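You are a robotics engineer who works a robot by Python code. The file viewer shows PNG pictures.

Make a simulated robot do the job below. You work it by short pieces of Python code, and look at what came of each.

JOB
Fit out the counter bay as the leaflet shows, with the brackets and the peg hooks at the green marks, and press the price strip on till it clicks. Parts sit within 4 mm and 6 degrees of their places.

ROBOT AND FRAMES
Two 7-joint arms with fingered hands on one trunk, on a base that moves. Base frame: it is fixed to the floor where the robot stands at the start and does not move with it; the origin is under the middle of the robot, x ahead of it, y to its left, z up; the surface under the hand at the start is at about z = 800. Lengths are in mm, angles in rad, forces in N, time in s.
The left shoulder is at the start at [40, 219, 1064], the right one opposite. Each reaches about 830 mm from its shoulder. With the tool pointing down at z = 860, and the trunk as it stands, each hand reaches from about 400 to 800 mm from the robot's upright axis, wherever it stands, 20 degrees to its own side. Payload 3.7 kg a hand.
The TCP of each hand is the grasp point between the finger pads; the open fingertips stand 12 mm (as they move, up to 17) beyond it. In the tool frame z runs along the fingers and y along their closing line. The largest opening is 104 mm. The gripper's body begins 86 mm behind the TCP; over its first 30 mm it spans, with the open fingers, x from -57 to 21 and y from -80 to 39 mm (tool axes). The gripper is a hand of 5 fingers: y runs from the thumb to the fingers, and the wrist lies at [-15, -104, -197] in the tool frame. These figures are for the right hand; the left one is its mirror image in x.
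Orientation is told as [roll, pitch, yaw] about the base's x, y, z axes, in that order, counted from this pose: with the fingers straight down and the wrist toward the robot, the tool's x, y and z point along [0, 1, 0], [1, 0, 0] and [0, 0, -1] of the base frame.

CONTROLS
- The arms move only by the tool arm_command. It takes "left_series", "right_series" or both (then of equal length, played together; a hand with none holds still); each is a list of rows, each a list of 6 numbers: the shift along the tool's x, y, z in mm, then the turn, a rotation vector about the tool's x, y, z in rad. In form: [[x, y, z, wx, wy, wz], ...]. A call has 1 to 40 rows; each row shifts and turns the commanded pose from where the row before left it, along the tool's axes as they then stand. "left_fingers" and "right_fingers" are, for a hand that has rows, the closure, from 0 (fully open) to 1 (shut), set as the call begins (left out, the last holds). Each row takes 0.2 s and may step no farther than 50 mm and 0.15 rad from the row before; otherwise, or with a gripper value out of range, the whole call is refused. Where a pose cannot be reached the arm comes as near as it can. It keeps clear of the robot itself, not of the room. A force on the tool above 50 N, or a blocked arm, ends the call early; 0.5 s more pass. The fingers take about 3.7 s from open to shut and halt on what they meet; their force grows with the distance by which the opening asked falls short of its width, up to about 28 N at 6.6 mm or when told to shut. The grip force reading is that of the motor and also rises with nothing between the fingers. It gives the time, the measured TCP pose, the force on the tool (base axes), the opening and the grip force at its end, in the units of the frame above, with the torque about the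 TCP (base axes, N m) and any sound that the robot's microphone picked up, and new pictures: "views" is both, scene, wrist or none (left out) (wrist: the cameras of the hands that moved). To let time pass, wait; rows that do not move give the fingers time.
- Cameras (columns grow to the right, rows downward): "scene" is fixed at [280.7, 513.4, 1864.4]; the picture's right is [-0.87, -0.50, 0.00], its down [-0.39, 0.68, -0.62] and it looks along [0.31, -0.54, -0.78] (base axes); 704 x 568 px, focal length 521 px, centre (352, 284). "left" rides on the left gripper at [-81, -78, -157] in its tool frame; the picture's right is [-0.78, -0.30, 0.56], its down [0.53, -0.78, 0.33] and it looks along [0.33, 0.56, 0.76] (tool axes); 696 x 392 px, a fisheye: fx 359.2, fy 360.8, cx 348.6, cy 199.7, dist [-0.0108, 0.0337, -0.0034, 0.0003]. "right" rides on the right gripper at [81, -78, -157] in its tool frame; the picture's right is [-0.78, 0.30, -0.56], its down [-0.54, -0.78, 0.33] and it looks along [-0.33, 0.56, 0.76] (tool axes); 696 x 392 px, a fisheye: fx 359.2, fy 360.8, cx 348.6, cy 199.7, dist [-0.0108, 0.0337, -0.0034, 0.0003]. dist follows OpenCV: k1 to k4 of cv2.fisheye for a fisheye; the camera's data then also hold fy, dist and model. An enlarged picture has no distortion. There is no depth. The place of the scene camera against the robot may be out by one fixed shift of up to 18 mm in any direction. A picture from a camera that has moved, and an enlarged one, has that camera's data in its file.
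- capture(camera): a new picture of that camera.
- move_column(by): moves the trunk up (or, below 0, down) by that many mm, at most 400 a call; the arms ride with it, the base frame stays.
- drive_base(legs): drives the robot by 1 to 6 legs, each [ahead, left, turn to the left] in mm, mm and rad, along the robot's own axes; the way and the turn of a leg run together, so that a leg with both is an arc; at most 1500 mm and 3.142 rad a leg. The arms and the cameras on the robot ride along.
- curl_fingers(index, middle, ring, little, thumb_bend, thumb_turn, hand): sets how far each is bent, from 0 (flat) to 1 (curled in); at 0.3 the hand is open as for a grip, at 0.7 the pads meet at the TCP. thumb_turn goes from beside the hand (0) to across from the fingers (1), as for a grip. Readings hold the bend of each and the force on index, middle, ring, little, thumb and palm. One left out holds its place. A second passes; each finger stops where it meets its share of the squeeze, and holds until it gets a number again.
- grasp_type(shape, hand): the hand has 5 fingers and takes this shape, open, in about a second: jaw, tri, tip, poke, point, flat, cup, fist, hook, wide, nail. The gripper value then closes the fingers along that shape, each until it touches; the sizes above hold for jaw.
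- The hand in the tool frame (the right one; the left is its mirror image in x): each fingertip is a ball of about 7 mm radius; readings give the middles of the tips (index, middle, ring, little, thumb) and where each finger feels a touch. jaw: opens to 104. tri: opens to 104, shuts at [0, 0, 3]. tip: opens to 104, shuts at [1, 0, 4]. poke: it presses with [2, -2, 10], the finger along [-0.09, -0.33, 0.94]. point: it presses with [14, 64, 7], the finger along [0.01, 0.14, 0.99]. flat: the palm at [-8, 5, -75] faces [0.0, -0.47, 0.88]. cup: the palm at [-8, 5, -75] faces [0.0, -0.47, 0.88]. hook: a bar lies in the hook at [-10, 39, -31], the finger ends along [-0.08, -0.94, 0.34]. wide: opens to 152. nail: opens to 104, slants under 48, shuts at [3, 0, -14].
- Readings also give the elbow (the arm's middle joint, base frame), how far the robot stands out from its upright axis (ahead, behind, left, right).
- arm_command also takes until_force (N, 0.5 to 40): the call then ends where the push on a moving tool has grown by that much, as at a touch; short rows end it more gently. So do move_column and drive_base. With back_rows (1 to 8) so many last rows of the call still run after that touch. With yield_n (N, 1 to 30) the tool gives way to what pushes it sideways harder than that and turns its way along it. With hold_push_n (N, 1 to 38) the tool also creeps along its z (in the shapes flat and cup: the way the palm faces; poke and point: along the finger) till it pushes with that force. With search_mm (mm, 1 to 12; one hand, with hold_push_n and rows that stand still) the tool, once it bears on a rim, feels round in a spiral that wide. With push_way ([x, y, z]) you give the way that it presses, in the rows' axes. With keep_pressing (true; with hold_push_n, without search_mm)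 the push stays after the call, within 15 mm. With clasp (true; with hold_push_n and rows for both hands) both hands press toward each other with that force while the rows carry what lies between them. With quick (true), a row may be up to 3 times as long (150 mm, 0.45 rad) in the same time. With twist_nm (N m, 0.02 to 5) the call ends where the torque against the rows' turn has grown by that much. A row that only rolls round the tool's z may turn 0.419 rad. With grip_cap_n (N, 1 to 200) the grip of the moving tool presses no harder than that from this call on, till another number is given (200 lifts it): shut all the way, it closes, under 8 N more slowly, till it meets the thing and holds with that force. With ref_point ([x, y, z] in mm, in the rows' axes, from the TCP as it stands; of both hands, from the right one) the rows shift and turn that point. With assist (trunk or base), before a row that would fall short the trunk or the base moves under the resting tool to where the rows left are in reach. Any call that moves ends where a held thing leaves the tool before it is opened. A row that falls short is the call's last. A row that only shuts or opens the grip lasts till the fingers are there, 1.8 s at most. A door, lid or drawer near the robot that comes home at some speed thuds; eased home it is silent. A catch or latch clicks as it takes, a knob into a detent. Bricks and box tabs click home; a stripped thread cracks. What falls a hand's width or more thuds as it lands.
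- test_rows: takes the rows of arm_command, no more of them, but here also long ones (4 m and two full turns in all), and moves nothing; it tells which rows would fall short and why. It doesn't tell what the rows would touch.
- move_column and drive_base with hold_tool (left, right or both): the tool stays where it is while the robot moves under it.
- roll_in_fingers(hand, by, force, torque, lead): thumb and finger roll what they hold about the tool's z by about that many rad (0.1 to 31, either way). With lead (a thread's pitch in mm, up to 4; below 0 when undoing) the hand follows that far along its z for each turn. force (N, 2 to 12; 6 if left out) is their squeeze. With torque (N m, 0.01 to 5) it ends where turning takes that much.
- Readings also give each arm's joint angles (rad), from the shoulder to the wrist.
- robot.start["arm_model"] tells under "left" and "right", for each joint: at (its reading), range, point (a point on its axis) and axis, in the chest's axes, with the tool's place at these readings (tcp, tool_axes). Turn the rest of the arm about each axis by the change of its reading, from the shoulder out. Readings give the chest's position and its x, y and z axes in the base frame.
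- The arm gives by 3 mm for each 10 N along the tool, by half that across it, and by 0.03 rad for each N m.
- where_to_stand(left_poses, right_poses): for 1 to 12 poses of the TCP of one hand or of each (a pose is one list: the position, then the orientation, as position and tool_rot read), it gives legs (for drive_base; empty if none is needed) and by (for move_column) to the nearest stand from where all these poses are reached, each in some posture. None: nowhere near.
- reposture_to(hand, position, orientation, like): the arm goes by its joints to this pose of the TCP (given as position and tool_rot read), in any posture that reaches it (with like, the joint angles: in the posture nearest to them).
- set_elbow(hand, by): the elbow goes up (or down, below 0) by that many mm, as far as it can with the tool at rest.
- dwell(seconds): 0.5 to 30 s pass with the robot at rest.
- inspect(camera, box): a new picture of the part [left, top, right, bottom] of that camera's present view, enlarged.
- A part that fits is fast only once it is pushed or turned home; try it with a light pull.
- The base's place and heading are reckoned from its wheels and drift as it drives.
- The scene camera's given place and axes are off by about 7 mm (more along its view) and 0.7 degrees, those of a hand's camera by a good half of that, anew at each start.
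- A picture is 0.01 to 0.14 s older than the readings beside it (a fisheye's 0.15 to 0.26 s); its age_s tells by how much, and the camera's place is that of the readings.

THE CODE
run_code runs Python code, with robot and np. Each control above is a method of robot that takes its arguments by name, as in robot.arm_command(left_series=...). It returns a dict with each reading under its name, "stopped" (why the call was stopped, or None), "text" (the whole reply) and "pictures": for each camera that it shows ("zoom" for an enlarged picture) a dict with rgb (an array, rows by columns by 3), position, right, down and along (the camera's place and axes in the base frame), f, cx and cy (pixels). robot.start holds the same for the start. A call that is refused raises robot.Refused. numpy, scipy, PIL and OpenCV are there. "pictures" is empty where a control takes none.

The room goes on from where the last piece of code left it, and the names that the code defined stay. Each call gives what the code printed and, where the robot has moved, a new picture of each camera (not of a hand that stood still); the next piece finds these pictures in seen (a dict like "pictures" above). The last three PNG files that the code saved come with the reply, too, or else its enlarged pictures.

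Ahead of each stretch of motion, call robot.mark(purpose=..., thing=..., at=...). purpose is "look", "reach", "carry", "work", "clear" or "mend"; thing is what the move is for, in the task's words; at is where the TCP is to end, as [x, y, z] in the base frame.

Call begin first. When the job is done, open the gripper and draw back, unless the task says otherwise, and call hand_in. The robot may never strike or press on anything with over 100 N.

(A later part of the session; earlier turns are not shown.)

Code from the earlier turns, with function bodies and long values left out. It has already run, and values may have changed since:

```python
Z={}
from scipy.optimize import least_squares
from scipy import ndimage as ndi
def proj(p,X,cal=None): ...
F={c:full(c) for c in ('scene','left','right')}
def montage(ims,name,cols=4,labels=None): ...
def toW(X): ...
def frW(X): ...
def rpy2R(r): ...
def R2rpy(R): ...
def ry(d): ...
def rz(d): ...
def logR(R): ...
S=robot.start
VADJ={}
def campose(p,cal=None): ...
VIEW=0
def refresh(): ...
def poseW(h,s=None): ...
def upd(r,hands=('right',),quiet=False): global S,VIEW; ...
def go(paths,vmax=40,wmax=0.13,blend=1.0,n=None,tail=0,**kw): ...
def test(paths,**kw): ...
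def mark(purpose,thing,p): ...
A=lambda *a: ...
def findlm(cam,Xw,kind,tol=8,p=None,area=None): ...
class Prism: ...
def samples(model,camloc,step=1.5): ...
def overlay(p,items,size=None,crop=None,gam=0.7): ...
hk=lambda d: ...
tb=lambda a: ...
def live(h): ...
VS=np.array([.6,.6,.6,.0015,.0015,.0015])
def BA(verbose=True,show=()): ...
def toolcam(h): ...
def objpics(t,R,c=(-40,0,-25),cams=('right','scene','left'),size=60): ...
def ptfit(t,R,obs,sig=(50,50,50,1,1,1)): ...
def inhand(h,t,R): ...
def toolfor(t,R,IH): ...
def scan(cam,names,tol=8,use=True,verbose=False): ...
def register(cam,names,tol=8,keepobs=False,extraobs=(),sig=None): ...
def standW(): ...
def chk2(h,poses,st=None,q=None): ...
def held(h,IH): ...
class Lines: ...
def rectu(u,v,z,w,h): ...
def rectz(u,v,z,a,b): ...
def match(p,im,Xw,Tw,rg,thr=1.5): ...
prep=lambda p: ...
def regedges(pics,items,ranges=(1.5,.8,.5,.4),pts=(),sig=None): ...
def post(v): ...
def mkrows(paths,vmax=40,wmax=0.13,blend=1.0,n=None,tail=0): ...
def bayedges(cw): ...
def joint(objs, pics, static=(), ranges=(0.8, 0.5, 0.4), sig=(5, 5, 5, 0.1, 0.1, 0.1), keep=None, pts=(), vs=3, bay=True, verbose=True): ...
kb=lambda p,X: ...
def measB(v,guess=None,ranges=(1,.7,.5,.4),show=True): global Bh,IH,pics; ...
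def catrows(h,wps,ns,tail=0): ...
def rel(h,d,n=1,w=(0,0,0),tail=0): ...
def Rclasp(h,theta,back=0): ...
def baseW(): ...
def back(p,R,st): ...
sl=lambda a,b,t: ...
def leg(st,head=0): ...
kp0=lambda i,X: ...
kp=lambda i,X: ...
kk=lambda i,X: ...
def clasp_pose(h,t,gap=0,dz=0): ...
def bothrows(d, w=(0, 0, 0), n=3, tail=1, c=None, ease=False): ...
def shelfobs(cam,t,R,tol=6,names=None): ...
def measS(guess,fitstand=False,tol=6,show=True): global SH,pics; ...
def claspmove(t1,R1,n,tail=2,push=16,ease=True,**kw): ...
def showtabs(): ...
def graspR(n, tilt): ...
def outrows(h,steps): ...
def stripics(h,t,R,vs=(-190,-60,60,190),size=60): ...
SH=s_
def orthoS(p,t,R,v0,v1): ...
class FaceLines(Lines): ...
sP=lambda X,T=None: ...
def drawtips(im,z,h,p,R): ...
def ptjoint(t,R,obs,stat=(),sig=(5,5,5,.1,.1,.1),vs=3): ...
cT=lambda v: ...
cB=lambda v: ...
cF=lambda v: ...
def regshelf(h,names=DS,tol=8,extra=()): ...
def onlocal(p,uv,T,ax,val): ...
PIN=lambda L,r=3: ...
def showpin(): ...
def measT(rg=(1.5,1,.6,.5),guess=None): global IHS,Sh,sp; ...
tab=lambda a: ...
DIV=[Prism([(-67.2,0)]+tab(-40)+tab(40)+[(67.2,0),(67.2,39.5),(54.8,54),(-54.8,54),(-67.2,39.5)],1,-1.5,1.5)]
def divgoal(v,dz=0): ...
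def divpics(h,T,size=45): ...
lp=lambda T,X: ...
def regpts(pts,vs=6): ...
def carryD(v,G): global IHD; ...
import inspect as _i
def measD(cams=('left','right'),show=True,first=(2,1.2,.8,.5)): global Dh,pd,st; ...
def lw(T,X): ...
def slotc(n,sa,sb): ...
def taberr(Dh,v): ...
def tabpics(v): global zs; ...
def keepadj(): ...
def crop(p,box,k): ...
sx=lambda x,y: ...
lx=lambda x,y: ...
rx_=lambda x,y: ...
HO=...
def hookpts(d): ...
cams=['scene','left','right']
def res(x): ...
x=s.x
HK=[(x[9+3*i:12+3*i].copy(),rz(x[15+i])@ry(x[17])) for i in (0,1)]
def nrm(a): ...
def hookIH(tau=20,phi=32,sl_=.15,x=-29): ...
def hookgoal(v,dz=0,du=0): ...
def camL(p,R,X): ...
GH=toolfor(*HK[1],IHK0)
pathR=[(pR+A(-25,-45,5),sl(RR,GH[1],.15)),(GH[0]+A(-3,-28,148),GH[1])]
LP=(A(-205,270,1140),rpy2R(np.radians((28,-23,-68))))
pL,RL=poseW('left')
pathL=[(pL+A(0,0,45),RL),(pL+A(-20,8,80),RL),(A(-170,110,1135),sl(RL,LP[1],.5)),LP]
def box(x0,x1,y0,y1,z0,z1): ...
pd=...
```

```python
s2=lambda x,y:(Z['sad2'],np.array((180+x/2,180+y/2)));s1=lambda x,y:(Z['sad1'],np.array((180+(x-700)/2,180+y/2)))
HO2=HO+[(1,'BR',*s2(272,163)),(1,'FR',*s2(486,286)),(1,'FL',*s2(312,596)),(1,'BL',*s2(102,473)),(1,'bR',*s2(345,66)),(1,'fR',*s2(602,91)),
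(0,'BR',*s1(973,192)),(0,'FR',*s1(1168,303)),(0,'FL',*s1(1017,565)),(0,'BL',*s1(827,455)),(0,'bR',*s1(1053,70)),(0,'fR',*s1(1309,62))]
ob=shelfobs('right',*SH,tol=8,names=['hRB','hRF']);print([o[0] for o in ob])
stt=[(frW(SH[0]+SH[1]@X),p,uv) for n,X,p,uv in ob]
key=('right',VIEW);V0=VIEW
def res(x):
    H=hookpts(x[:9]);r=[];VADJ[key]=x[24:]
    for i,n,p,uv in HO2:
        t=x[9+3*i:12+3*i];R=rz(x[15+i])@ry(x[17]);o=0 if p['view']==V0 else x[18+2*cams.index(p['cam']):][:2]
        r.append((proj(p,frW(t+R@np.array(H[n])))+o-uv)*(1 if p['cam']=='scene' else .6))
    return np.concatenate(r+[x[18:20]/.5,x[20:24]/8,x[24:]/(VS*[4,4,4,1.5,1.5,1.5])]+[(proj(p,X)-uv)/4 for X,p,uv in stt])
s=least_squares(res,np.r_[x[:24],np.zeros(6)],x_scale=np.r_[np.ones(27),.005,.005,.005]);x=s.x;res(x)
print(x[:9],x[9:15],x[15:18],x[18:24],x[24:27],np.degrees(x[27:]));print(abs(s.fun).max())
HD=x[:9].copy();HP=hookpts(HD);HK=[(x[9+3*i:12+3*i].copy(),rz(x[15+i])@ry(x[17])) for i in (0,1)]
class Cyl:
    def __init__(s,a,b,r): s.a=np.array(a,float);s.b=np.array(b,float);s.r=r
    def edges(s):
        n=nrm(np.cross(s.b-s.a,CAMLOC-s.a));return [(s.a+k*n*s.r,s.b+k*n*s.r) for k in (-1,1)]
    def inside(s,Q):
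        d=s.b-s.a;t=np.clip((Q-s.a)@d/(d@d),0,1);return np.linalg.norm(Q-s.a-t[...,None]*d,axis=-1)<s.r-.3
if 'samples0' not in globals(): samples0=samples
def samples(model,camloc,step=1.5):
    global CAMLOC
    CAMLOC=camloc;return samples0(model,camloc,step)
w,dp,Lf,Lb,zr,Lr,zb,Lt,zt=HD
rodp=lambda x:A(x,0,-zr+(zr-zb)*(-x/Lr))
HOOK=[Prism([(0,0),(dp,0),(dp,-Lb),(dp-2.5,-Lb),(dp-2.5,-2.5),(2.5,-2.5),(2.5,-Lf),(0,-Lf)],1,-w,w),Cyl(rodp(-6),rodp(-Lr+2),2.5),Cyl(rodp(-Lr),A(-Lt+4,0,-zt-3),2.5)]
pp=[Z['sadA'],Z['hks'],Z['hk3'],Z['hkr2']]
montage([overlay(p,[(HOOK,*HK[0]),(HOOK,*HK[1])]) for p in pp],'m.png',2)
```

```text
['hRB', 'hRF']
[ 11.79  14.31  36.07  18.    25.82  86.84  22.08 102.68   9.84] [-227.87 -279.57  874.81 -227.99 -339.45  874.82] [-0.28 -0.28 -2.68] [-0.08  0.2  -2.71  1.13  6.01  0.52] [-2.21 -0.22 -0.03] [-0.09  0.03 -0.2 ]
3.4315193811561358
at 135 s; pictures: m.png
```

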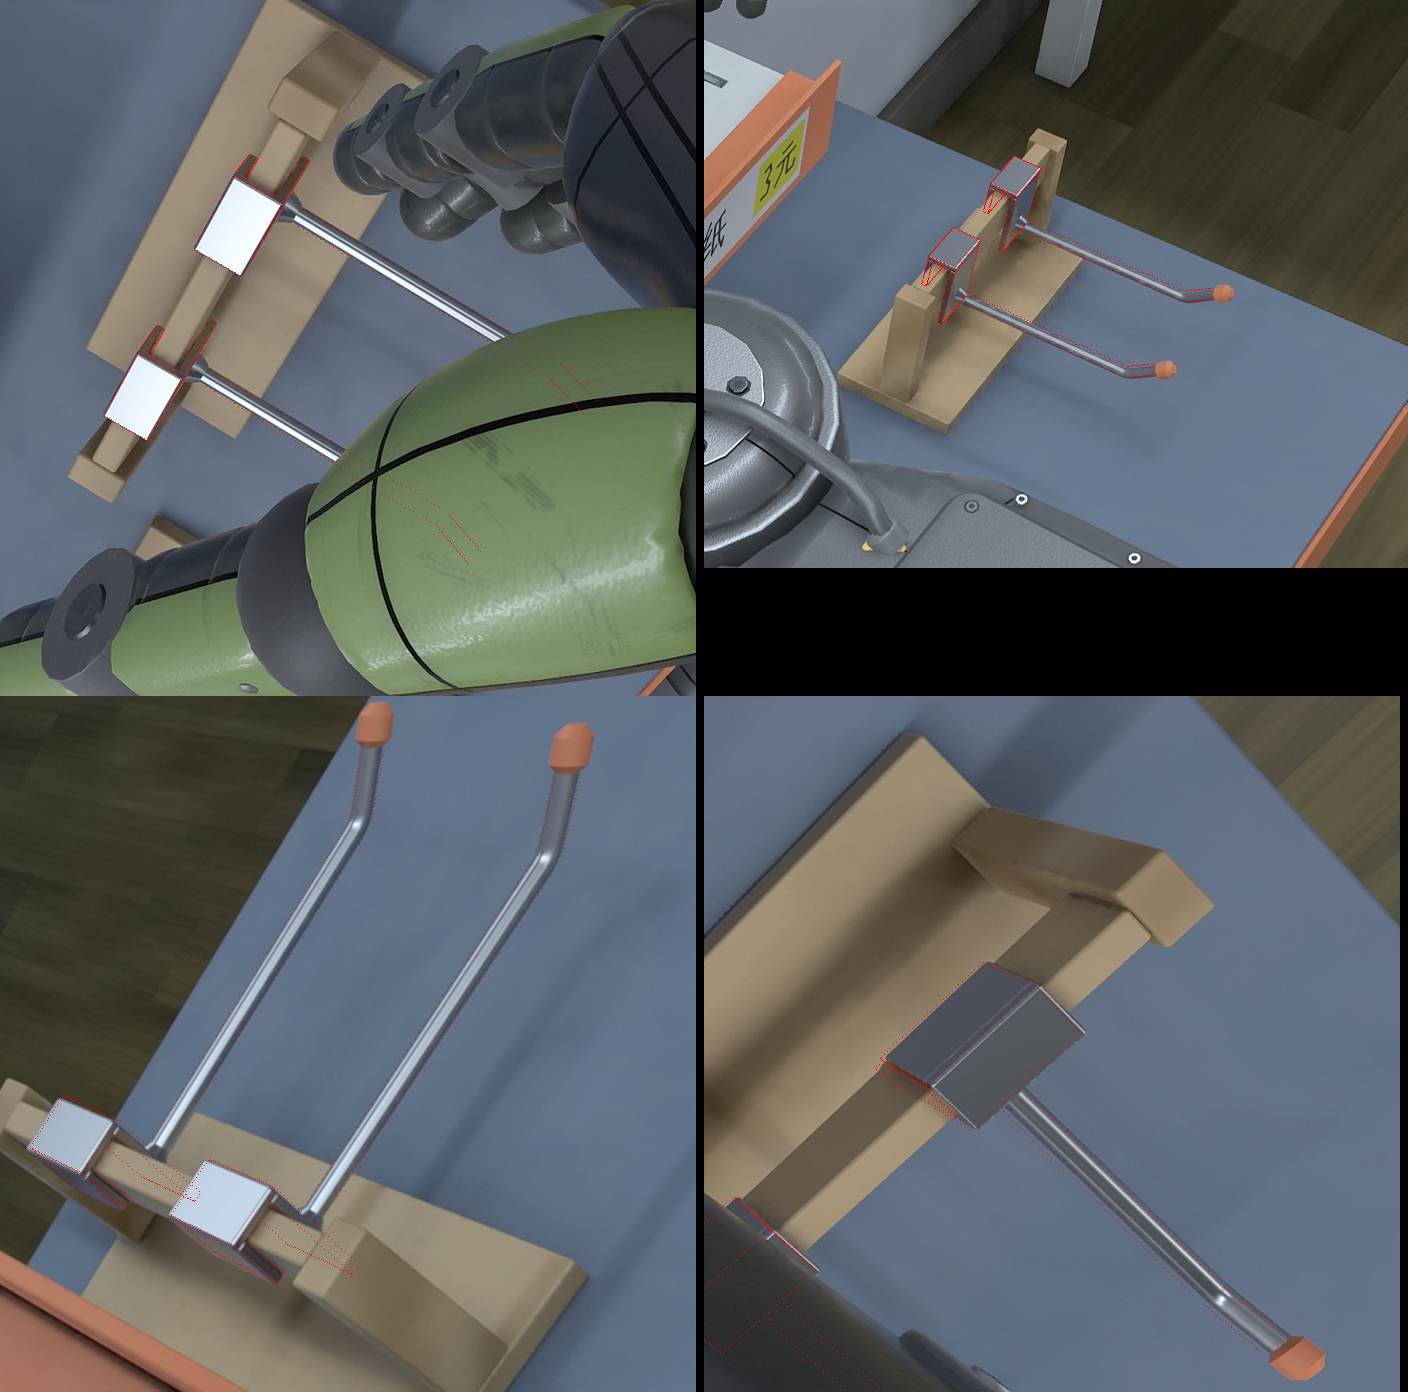

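```python
def hookIH(tau=18,phi=33,sl_=.14,x=-29):
    d=nrm(A(1,sl_,np.tan(np.radians(tau))));w=A(-15,-104,-197);w=nrm(w-d*(w@d))
    Mt=np.c_[d,w,np.cross(d,w)];dw=nrm(rodp(0)-rodp(-80));ww=A(0,-np.sin(np.radians(phi)),np.cos(np.radians(phi)));ww=nrm(ww-dw*(ww@dw))
    Mh=np.c_[dw,ww,np.cross(dw,ww)];R=Mt@Mh.T
    return A(0,0,3)-R@rodp(x),R
IHK0=hookIH();GH=toolfor(*HK[1],IHK0)
path=[(GH[0]+A(-3,-28,45),GH[1]),(GH[0]+A(0,-12,8),GH[1])]
mark('reach','peg hook',GH[0])
go({'right':path},vmax=20,blend=0.8,n=11,tail=2,right_fingers=0.72)
print(S['right_fingertips'])
keepadj()
def drawtips(p,im,h='right'):
    import cv2
    pt,Rt=toolcam(h);im=np.ascontiguousarray(np.array(im));k=im.shape[1]/p['rgb'].shape[1]
    for t in S[h+'_fingertips']:
        X=frW(pt+Rt@np.array(t));uv=proj(p,X)*k;r=7*p['f']/np.linalg.norm(X-campose(p)[0])*k
        cv2.circle(im,(int(uv[0]),int(uv[1])),int(r),(255,255,0),1)
    return im
pd=objpics(*HK[1],c=(-20,0,-20),cams=('right','scene'),size=48)
montage([drawtips(p,overlay(p,[(HOOK,*HK[0]),(HOOK,*HK[1])])) for p in pd],'m.png',2)
```

```text
t 137.6 stopped: None ["right joints allow a turn about the tool's z of: [1.745, -0.524]"]
  right W [-260.01 -355.96  860.02] rpy [ 31.77  59.21 -74.64] F [-0.21  0.08  0.9 ] T [ 0.01  0.01 -0.01] w 29.6 grip 0.0 [0.1, 0.1, 0.1, 0.0, 0.1, 0.0] q [ 0.89  1.39 -1.44  1.66  1.84 -0.64  1.72]
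   err [-3.27 -2.12  1.79] [ 0.14 -0.21 -0.03]
[[5.8, 21.1, 4.7], [-11.0, 23.0, 3.6], [-27.8, 21.9, 0.5], [-42.8, 23.8, -12.8], [0.1, -22.6, 3.2]]
at 138 s; pictures: scene, right, m.png
```

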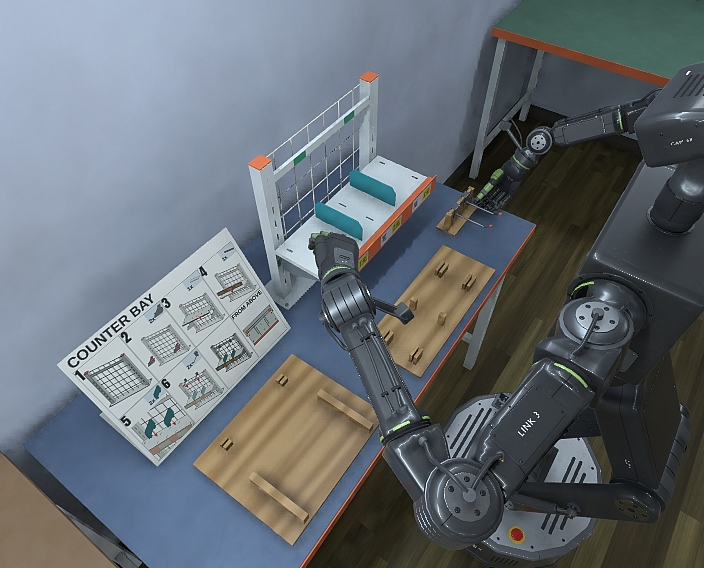

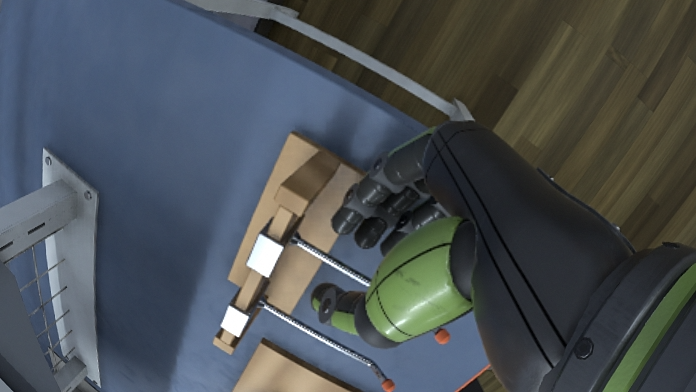

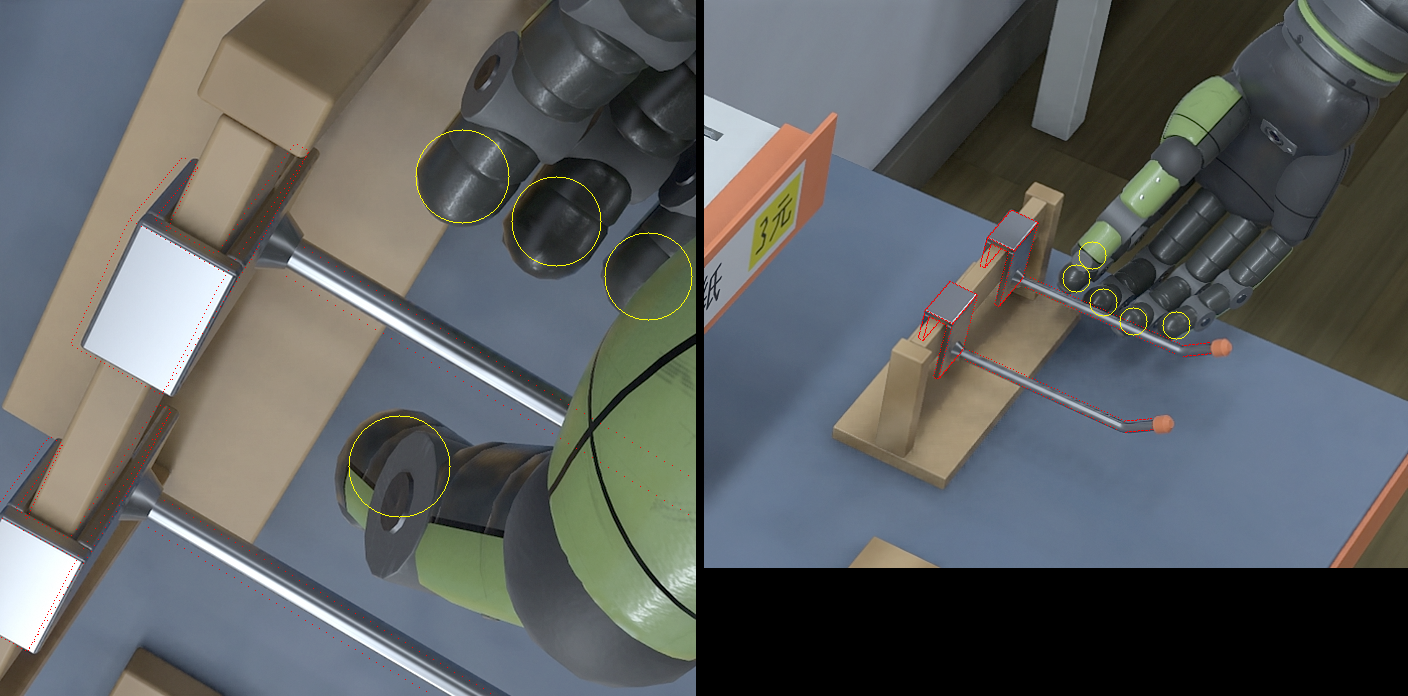

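```python
ob=[(1,'BR',141,218),(1,'FR',236,273),(1,'FL',169,396),(1,'BL',81,345),(1,'bR',183,157),(1,'fR',319,152),(0,'FR',84,559),(0,'FL',35,654),(0,'fR',177,410),(0,'bR',49,436)]
pts=[(lp(HK[i],HP[n]),pd[0],np.array((x_,y_))) for i,n,x_,y_ in ob]
regpts(pts)
p2=objpics(*HK[0],c=(-85,-30,-20),cams=('right',),size=55)[0]
def blobs(p):
    im=p['rgb'].astype(float);m=(im[...,0]>1.6*im[...,2])&(im[...,0]>1.5*im[...,1])&(im[...,0]>70);l,n=ndi.label(m)
    return [np.array(ndi.center_of_mass(l==i))[::-1]+.5 for i in range(1,n+1) if (l==i).sum()>200]
B=blobs(p2)
for i in (0,1):
    uv=proj(p2,lp(HK[i],HP['tip']));b=min(B,key=lambda b:np.linalg.norm(b-uv));print(uv,b)
    if np.linalg.norm(b-uv)<25: pts.append((lp(HK[i],HP['tip']),p2,b))
regpts(pts)
p,R=toolcam('right');print(p,poseW('right')[0],'to go',GH[0]-p,np.degrees(logR(GH[1]@R.T)))
montage([drawtips(p,overlay(p,[(HOOK,*HK[0]),(HOOK,*HK[1])])) for p in pd+[p2]]+[crop({'rgb':drawtips(pd[1],pd[1]['rgb'])},(330,200,560,380),3)],'m.png',2)
```

```text
regpts [-4.46 -0.1   0.38] [-0.11  0.36 -0.11] [-3.1  0.9 -0.8 -0.2  0.9 -0.7 -3.2 -0.1  7.  -0.1 -3.1 -1.9 -0.6  0.7 -1.4 -1.  -0.9  1.1  5.6  1.4]
[325.86 634.73] [332.52 638.11]
[524.21 431.29] [533.23 435.19]
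regpts [-4.2  -0.33  2.5 ] [-0.28  0.14 -0.08] [-3.7  0.3 -0.3 -0.3  1.1  0.1 -3.9  0.3  7.3 -1.7 -1.3 -3.8 -0.3  2.4 -1.   0.9  0.5  1.   5.8  1.7 -1.7  0.1 -1.9 -0.8]
[-257.16 -352.86  858.68] [-260.01 -355.96  860.02] to go [ 0.41 11.01 -8.44] [-0.21 -0.1  -0.19]
at 138 s; pictures: m.png
```

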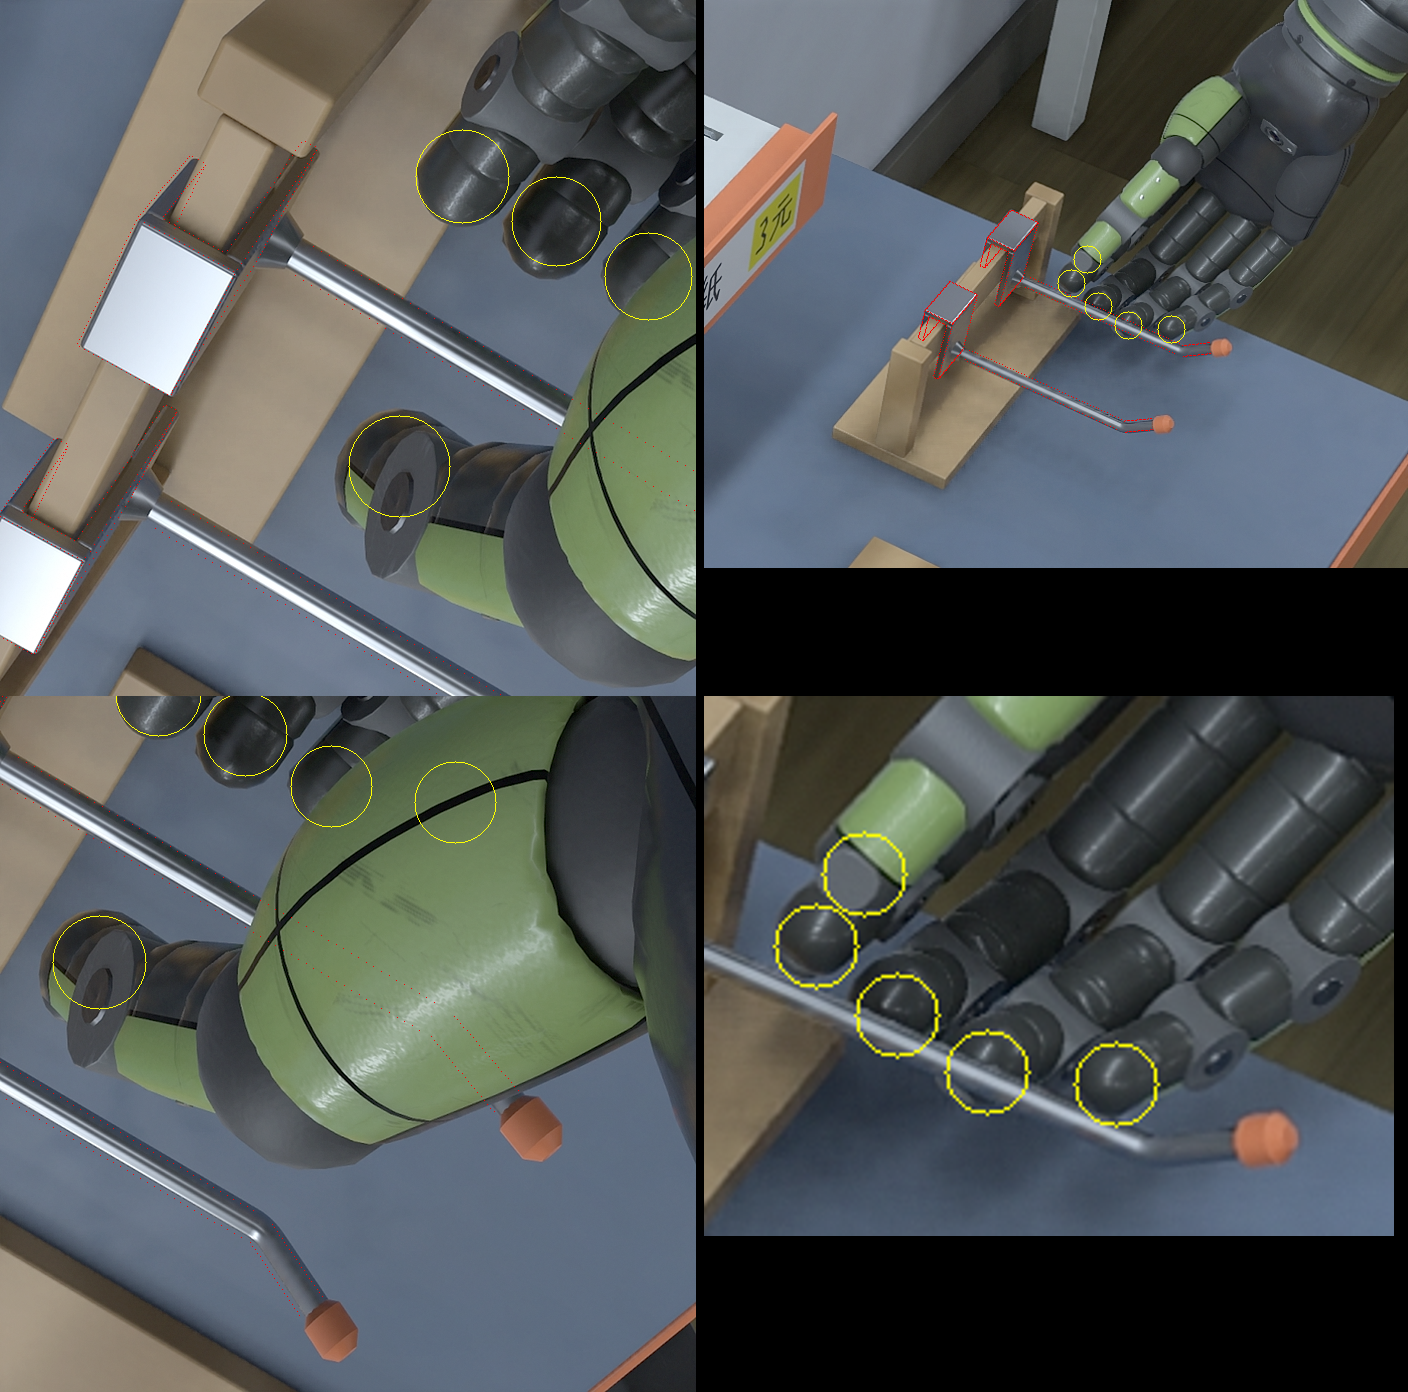

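```python
upd(robot.arm_command(right_series=catrows('right',[GH],[2]),right_fingers=0.84),['right'])
upd(robot.arm_command(right_series=[[0.]*6]*4,right_fingers=1.0,grip_cap_n=16),['right'])
print(S['right_fingertips'],S['right_touch'])
keepadj()
pd=objpics(*HK[1],c=(-20,0,-20),cams=('right','scene'),size=48)
montage([overlay(p,[(HOOK,*HK[0]),(HOOK,*HK[1])]) for p in pd],'m.png',2)
```

```text
t 138.5 stopped: None ["right joints allow a turn about the tool's z of: [1.92, -0.524]"]
  right W [-259.77 -343.62  850.72] rpy [ 32.05  58.69 -74.92] F [-0.04  0.5   0.  ] T [-0.    0.01 -0.01] w 17.6 grip 0.0 [0.0, 0.0, 0.1, 0.0, 0.0, 0.0] q [ 0.88  1.37 -1.45  1.68  1.77 -0.6   1.8 ]
t 140.2 stopped: None ["right joints allow a turn about the tool's z of: [1.92, -0.524]"]
  right W [-259.64 -344.11  850.72] rpy [ 32.05  58.69 -74.98] F [-0.93 -0.88 -0.5 ] T [-0.02 -0.   -0.05] w 4.3 grip 15.9 [6.3, 5.2, 0.1, 0.1, 11.5, 0.0] q [ 0.89  1.37 -1.45  1.68  1.77 -0.6   1.8 ]
[[6.7, 8.9, 2.8], [-11.2, 4.8, 4.3], [-28.3, 4.2, -0.4], [-42.2, 5.9, -12.2], [1.1, -5.5, 1.3]] [[5.7, 4.1, 3.9], [-9.0, 1.2, 1.3], None, None, [0.4, -1.4, 2.2]]
at 140 s; pictures: scene, right, m.png
```

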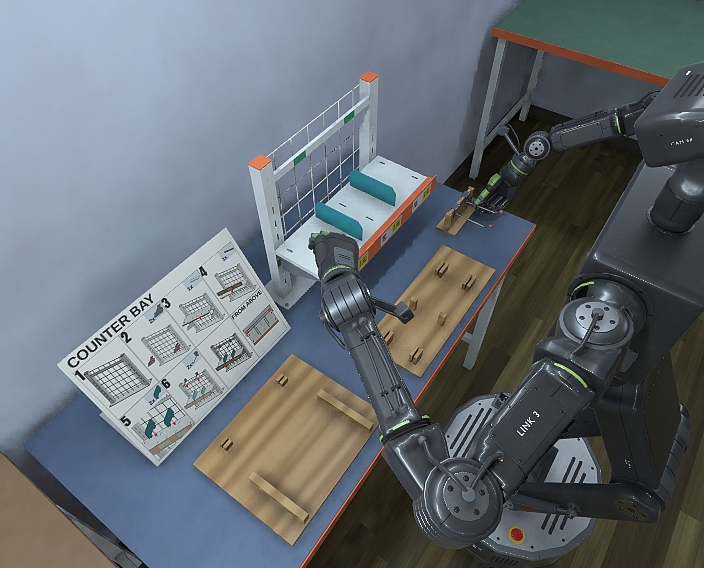

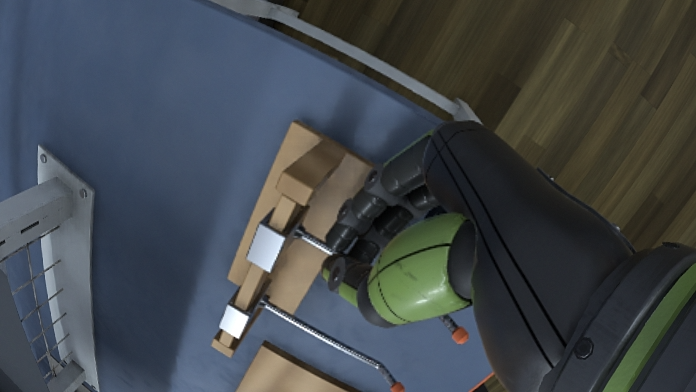

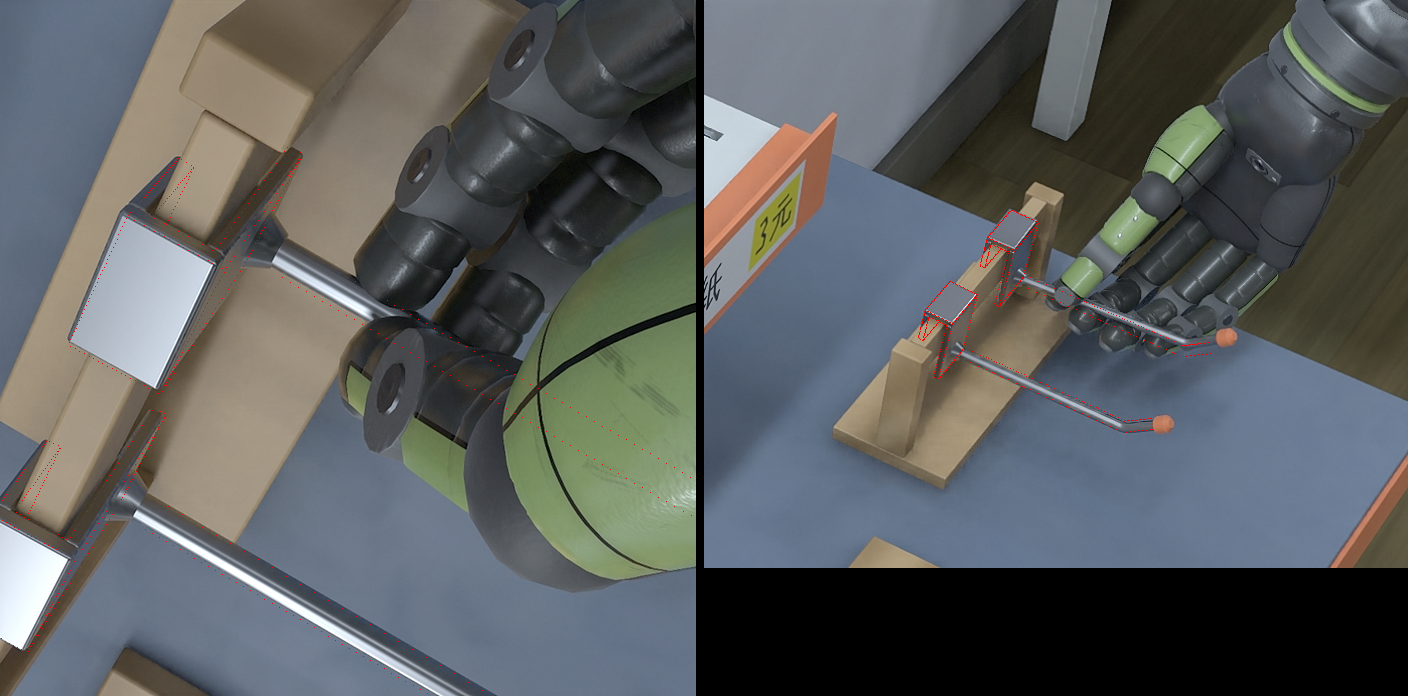

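```python
mark('carry','peg hook',toolfor(*hookgoal(90),IHK0)[0])
upd(robot.arm_command(right_series=rel('right',(-0.3,0,24),5),until_force=6),['right'])
print(S['right_fingertips'],S['right_touch'])
keepadj();g=held('right',IHK0)
pd=objpics(*g,c=(-20,0,-20),cams=('right','scene'),size=48)
montage([overlay(p,[(HOOK,*HK[0]),(HOOK,*g)]) for p in pd],'m.png',2)
```

```text
t 141.8 stopped: stopped in row 5 (right hand): the force on the tool changed by as much as was asked; the commanded pose now lies on the row's line, as far along as the tool got ["right joints allow a turn about the tool's z of: [1.92, -0.524]", "stopped in row 5 (right hand): the force on the tool changed by as much as was asked; the commanded pose now lies on the row's line, as far along as the tool got"]
  right W [-261.18 -346.12  867.02] rpy [ 31.88  58.52 -75.21] F [ 0.91 -1.22 -2.3 ] T [-0.03 -0.08 -0.01] w 1.4 grip 15.9 [0.1, 5.9, 2.1, 0.0, 0.0, 0.0] q [ 0.9   1.4  -1.43  1.72  1.75 -0.63  1.83]
[[6.0, 8.1, 2.5], [-13.4, 7.1, 5.5], [-27.2, 2.3, 0.4], [-42.7, 4.1, -11.6], [1.6, 0.3, -0.7]] [None, [-11.7, 3.4, 5.2], [-25.3, -1.4, -1.5], None, None]
at 142 s; pictures: scene, right, m.png
```

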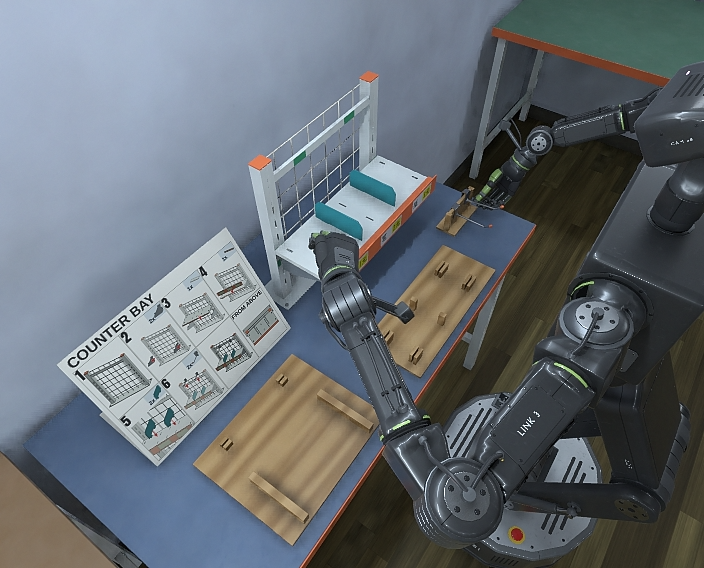

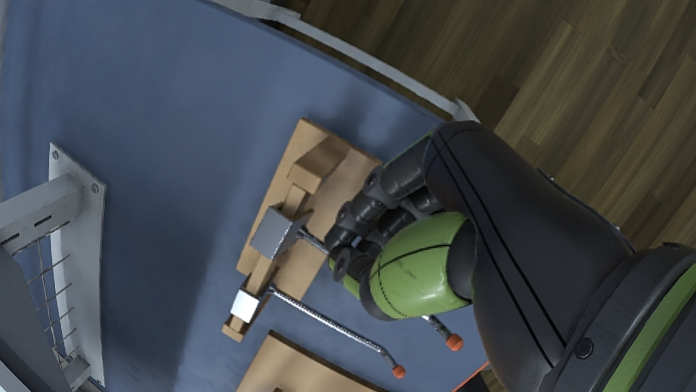

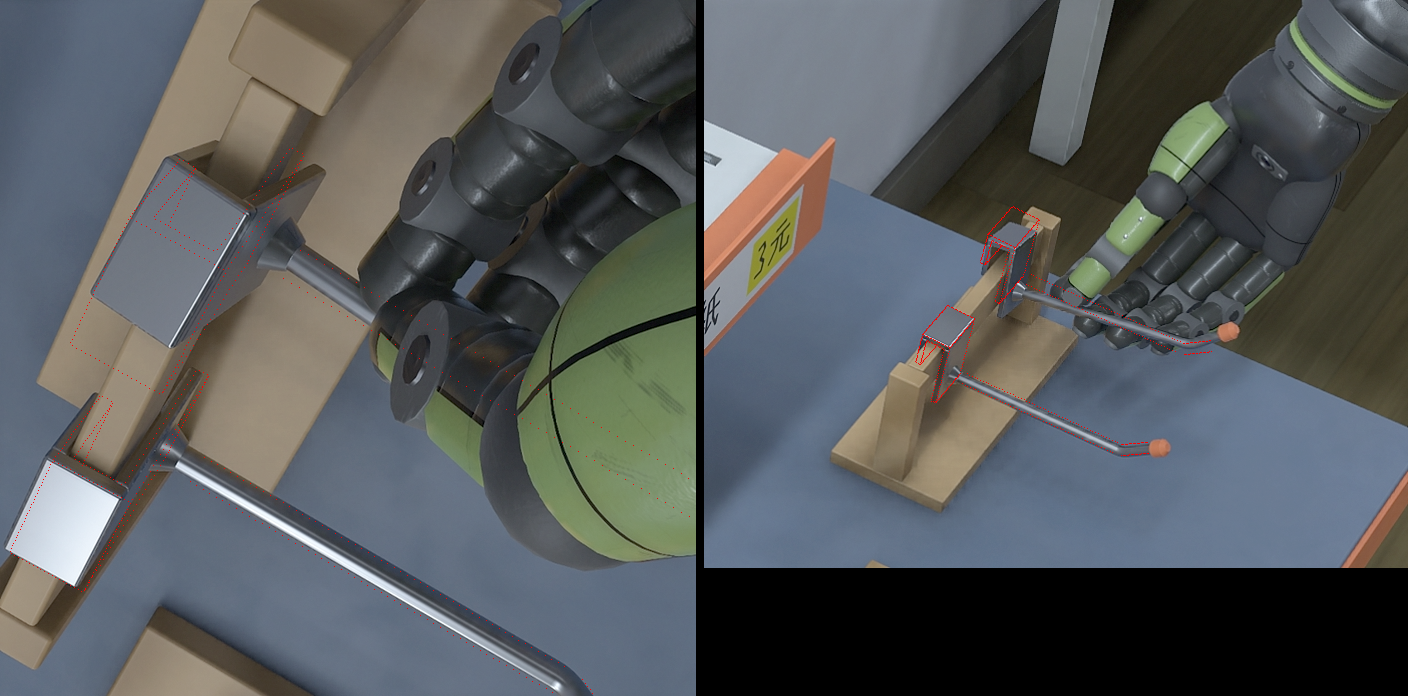

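```python
za=objpics(*g,c=(3,-5,-15),cams=('right',),size=25)[0];zb_=objpics(*g,c=(-35,0,-25),cams=('right',),size=25)[0];p2=objpics(*HK[0],c=(-85,-30,-20),cams=('right',),size=55)[0]
montage([crop(za,(0,0,696,696),1),crop(zb_,(0,0,696,696),1),crop(pd[1],(260,200,435,374),4),crop(p2,(0,0,696,696),1)],'m.png',2)
print(S['right_bend'],S['right_finger forces'])
```

```text
[0.7, 0.68, 0.71, 0.71, 0.72, 1.0] [0.1, 5.9, 2.1, 0.0, 0.0, 0.0]
at 142 s; pictures: m.png
```

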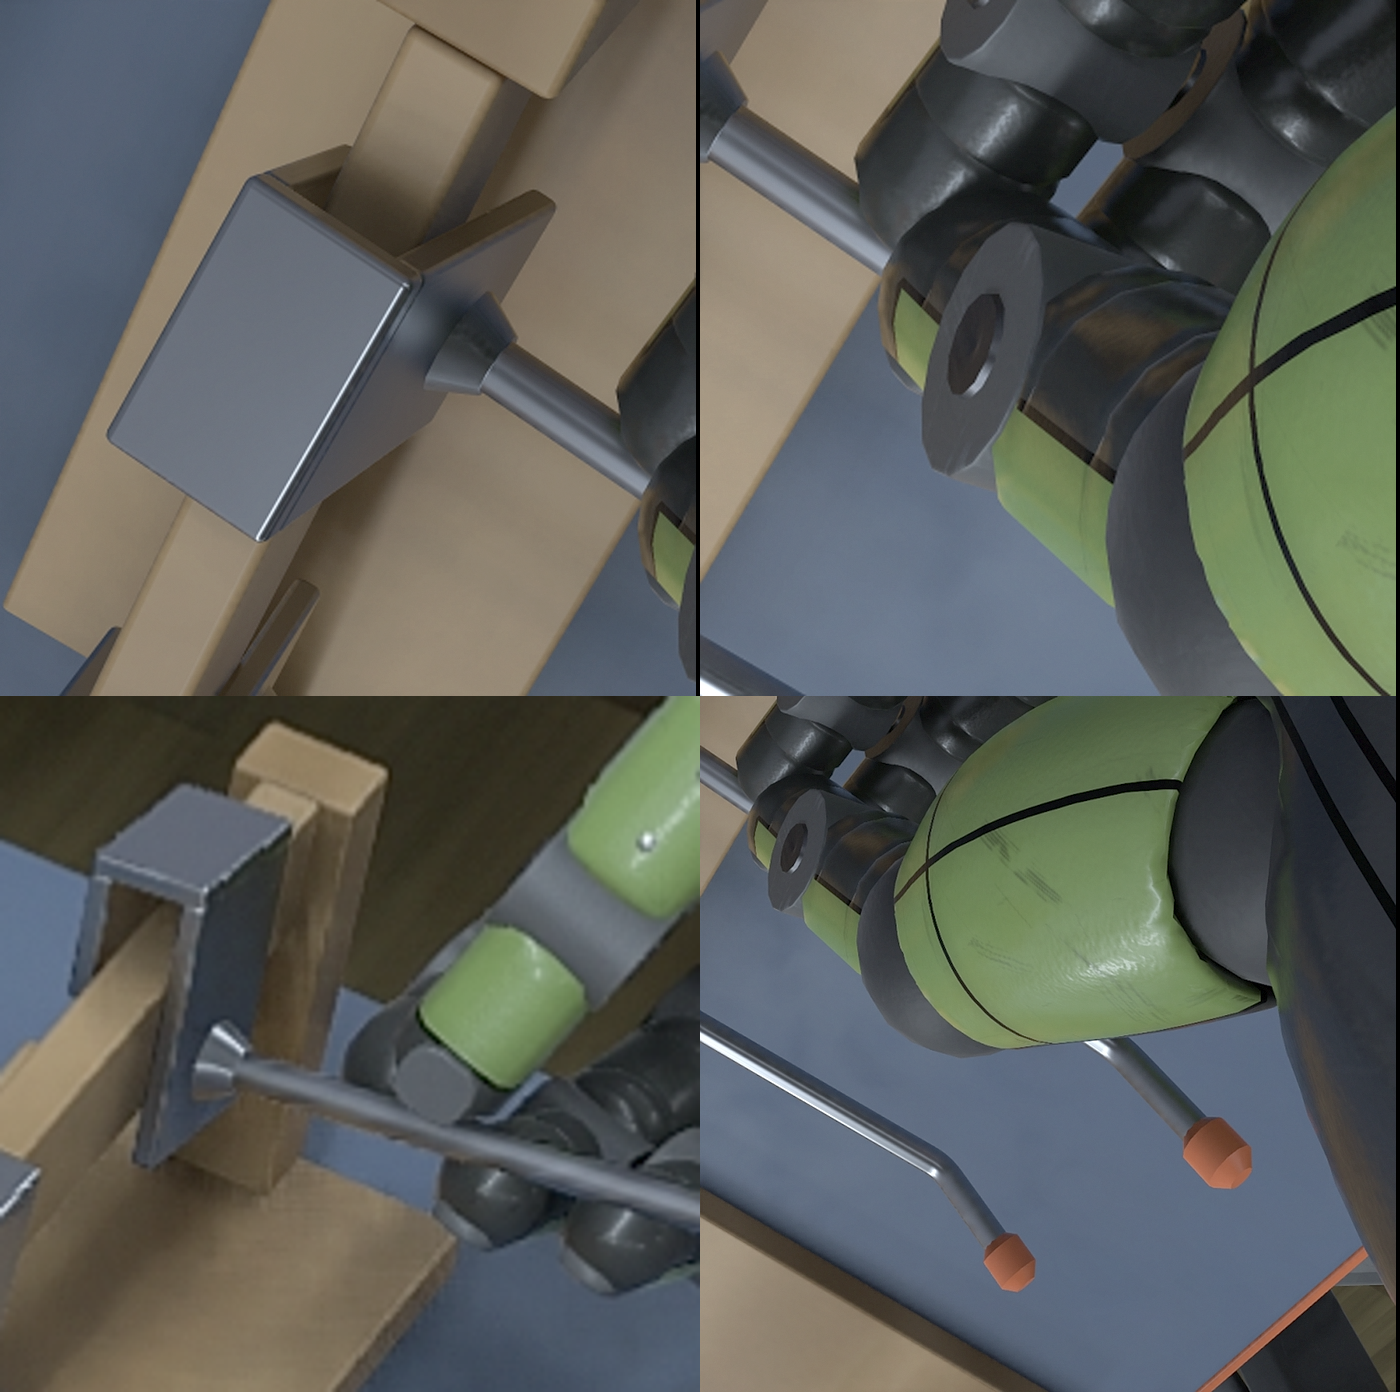

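```python
def hookIH(tau=5,phi=35,sl_=.21,x=-30,o=(0,1.2,2.2)):
    d=nrm(A(1,sl_,np.tan(np.radians(tau))));w=A(-15,-104,-197);w=nrm(w-d*(w@d))
    Mt=np.c_[d,w,np.cross(d,w)];dw=nrm(rodp(0)-rodp(-80));ww=A(0,-np.sin(np.radians(phi)),np.cos(np.radians(phi)));ww=nrm(ww-dw*(ww@dw))
    Mh=np.c_[dw,ww,np.cross(dw,ww)];R=Mt@Mh.T
    return np.array(o,float)-R@rodp(x),R
IHK0=hookIH();GH=toolfor(*HK[1],IHK0);print(GH[0],np.degrees(R2rpy(GH[1])))
p,R=toolcam('right')
mark('mend','peg hook',GH[0]+A(-3,-6,3))
upd(robot.arm_command(right_series=catrows('right',[(p+A(0,-1,-11),R),(GH[0]+A(-4,-6,3),GH[1])],[5,4],tail=2),right_fingers=0.72),['right'])
keepadj()
pd=objpics(*HK[1],c=(-20,0,-20),cams=('right','scene'),size=48);p2=objpics(*HK[0],c=(-85,-30,-20),cams=('right',),size=55)[0]
montage([drawtips(p,overlay(p,[(HOOK,*HK[0]),(HOOK,*HK[1])])) for p in pd],'m.png',2)
```

```text
[-257.26 -340.68  850.97] [ 25.7   58.85 -66.57]
t 144.2 stopped: None ["right joints allow a turn about the tool's z of: [1.571, -0.524]"]
  right W [-266.86 -347.98  853.92] rpy [ 25.63  59.09 -66.68] F [-0.46 -0.44 -0.8 ] T [-0.01 -0.   -0.02] w 28.9 grip 0.1 [0.1, 0.1, 0.0, 0.0, 0.0, 0.0] q [ 0.9   1.31 -1.39  1.54  1.91 -0.85  1.46]
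at 144 s; pictures: scene, right, m.png
```

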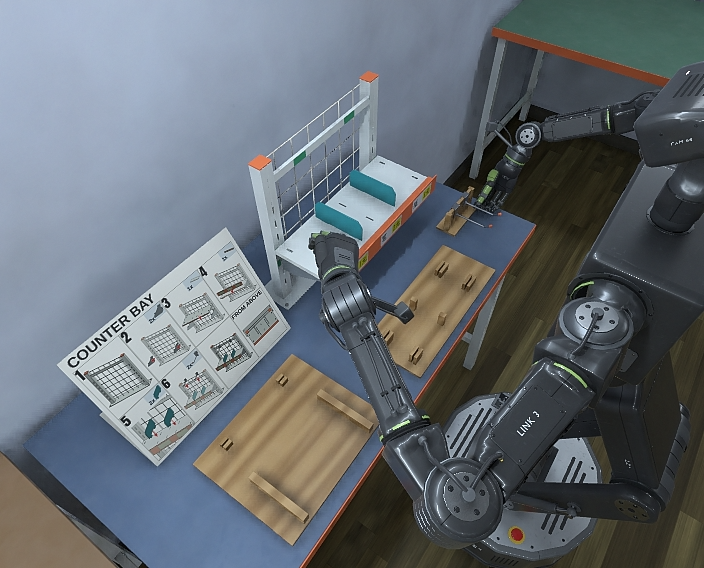

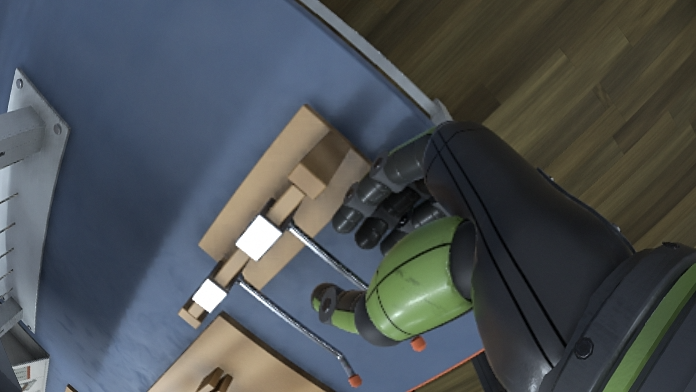

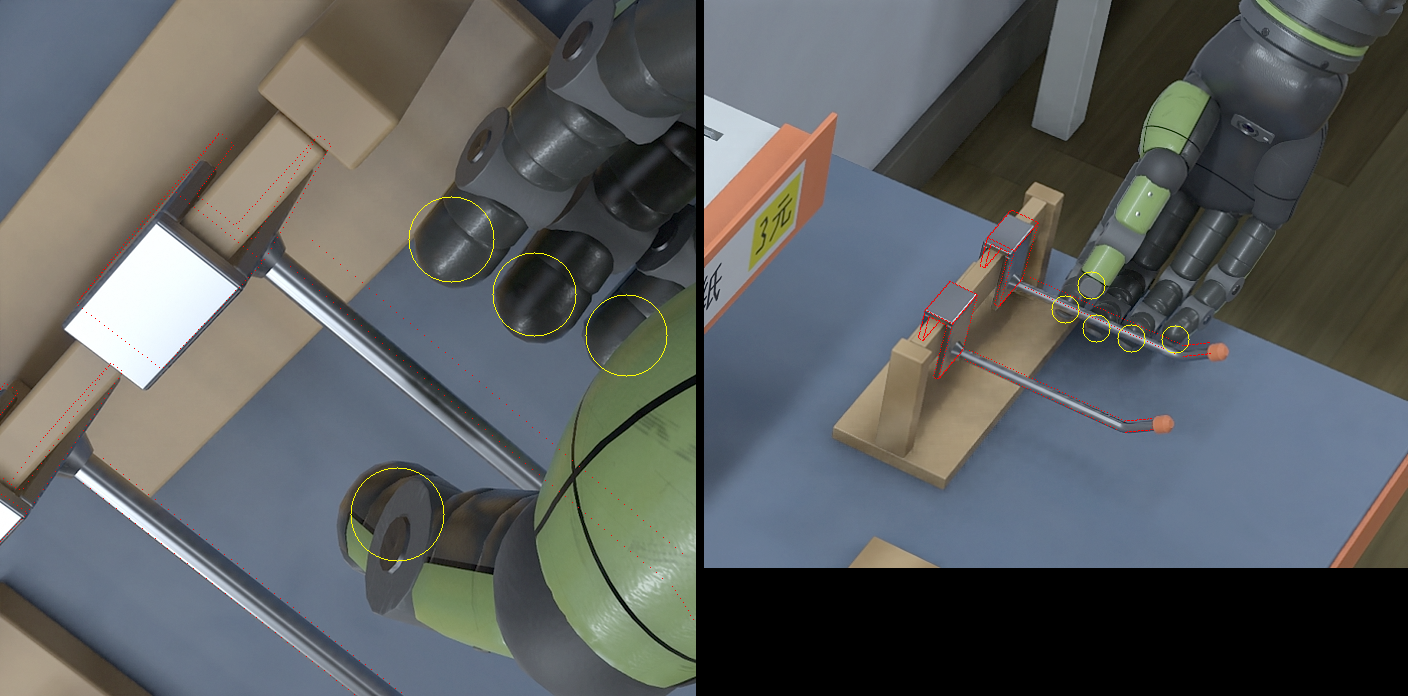

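```python
p3=objpics(*HK[0],c=(-10,0,-10),cams=('right',),size=40)[0]
B=blobs(p2);print(B)
H1=(HK[1][0]+A(0,4,0),HK[1][1])
near=lambda B,p,X:min(B,key=lambda b:np.linalg.norm(b-proj(p,X)))
Bs=[np.array((1217-704,351)),np.array((1163-704,423))]
obs=[(pd[0],HP[n],uv) for n,uv in [('BR',(161,215)),('FR',(243,286)),('FL',(145,393)),('BL',(62,326)),('bR',(204,159))]]+[(p2,HP['tip'],near(B,p2,lp(H1,HP['tip']))),(pd[1],HP['tip'],Bs[0])]
stt=[(lp(HK[0],HP['tip']),p2,near(B,p2,lp(HK[0],HP['tip'])))]
H1=ptjoint(*H1,obs,stt,sig=(.5,5,.2,.005,.01,.03));print(H1[0])
kp=lambda p,X:(X[:,2]>-3)|(X[:,0]<-5)&(X[:,0]>-50)
H1=joint([(HOOK,*H1)],[pd[0],p3,pd[1]],static=[(HOOK,*HK[0])],pts=stt,bay=False,ranges=(.6,.4,.3),sig=(.5,5,.2,.005,.01,.03),keep=kp)[0]
montage([drawtips(p,overlay(p,[(HOOK,*HK[0]),(HOOK,*H1)])) for p in pd+[p2,p3]],'m.png',2)
GH=toolfor(*H1,IHK0);p,R=toolcam('right');print(p,'to go',GH[0]-p,np.degrees(logR(GH[1]@R.T)))
```

```text
[array([523.39, 473.72]), array([580.88, 629.28]), array([289.89, 622.92])]
pt res 4.2
[-228.09 -335.89  874.88]
obj [-227.67 -335.67  874.87] [-0.12 -3.41 -0.4 ] moved [ 0.42  0.22 -0.01] [-0.36 -0.87 -0.12]
   [(('right', 69), array([-1.85, -0.88, -0.4 ]), array([-0.1 , -0.29,  0.05]))]
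   [('r', 0, 87, 0.29), ('r', -1, 79, 1.15), ('r', 0, 30, 0.21), ('r', -1, 143, 0.71), ('s', 0, 83, 0.28)]
[-261.81 -346.08  854.59] to go [ 5.17  9.2  -3.94] [-0.61 -0.76  0.04]
at 144 s; pictures: m.png
```

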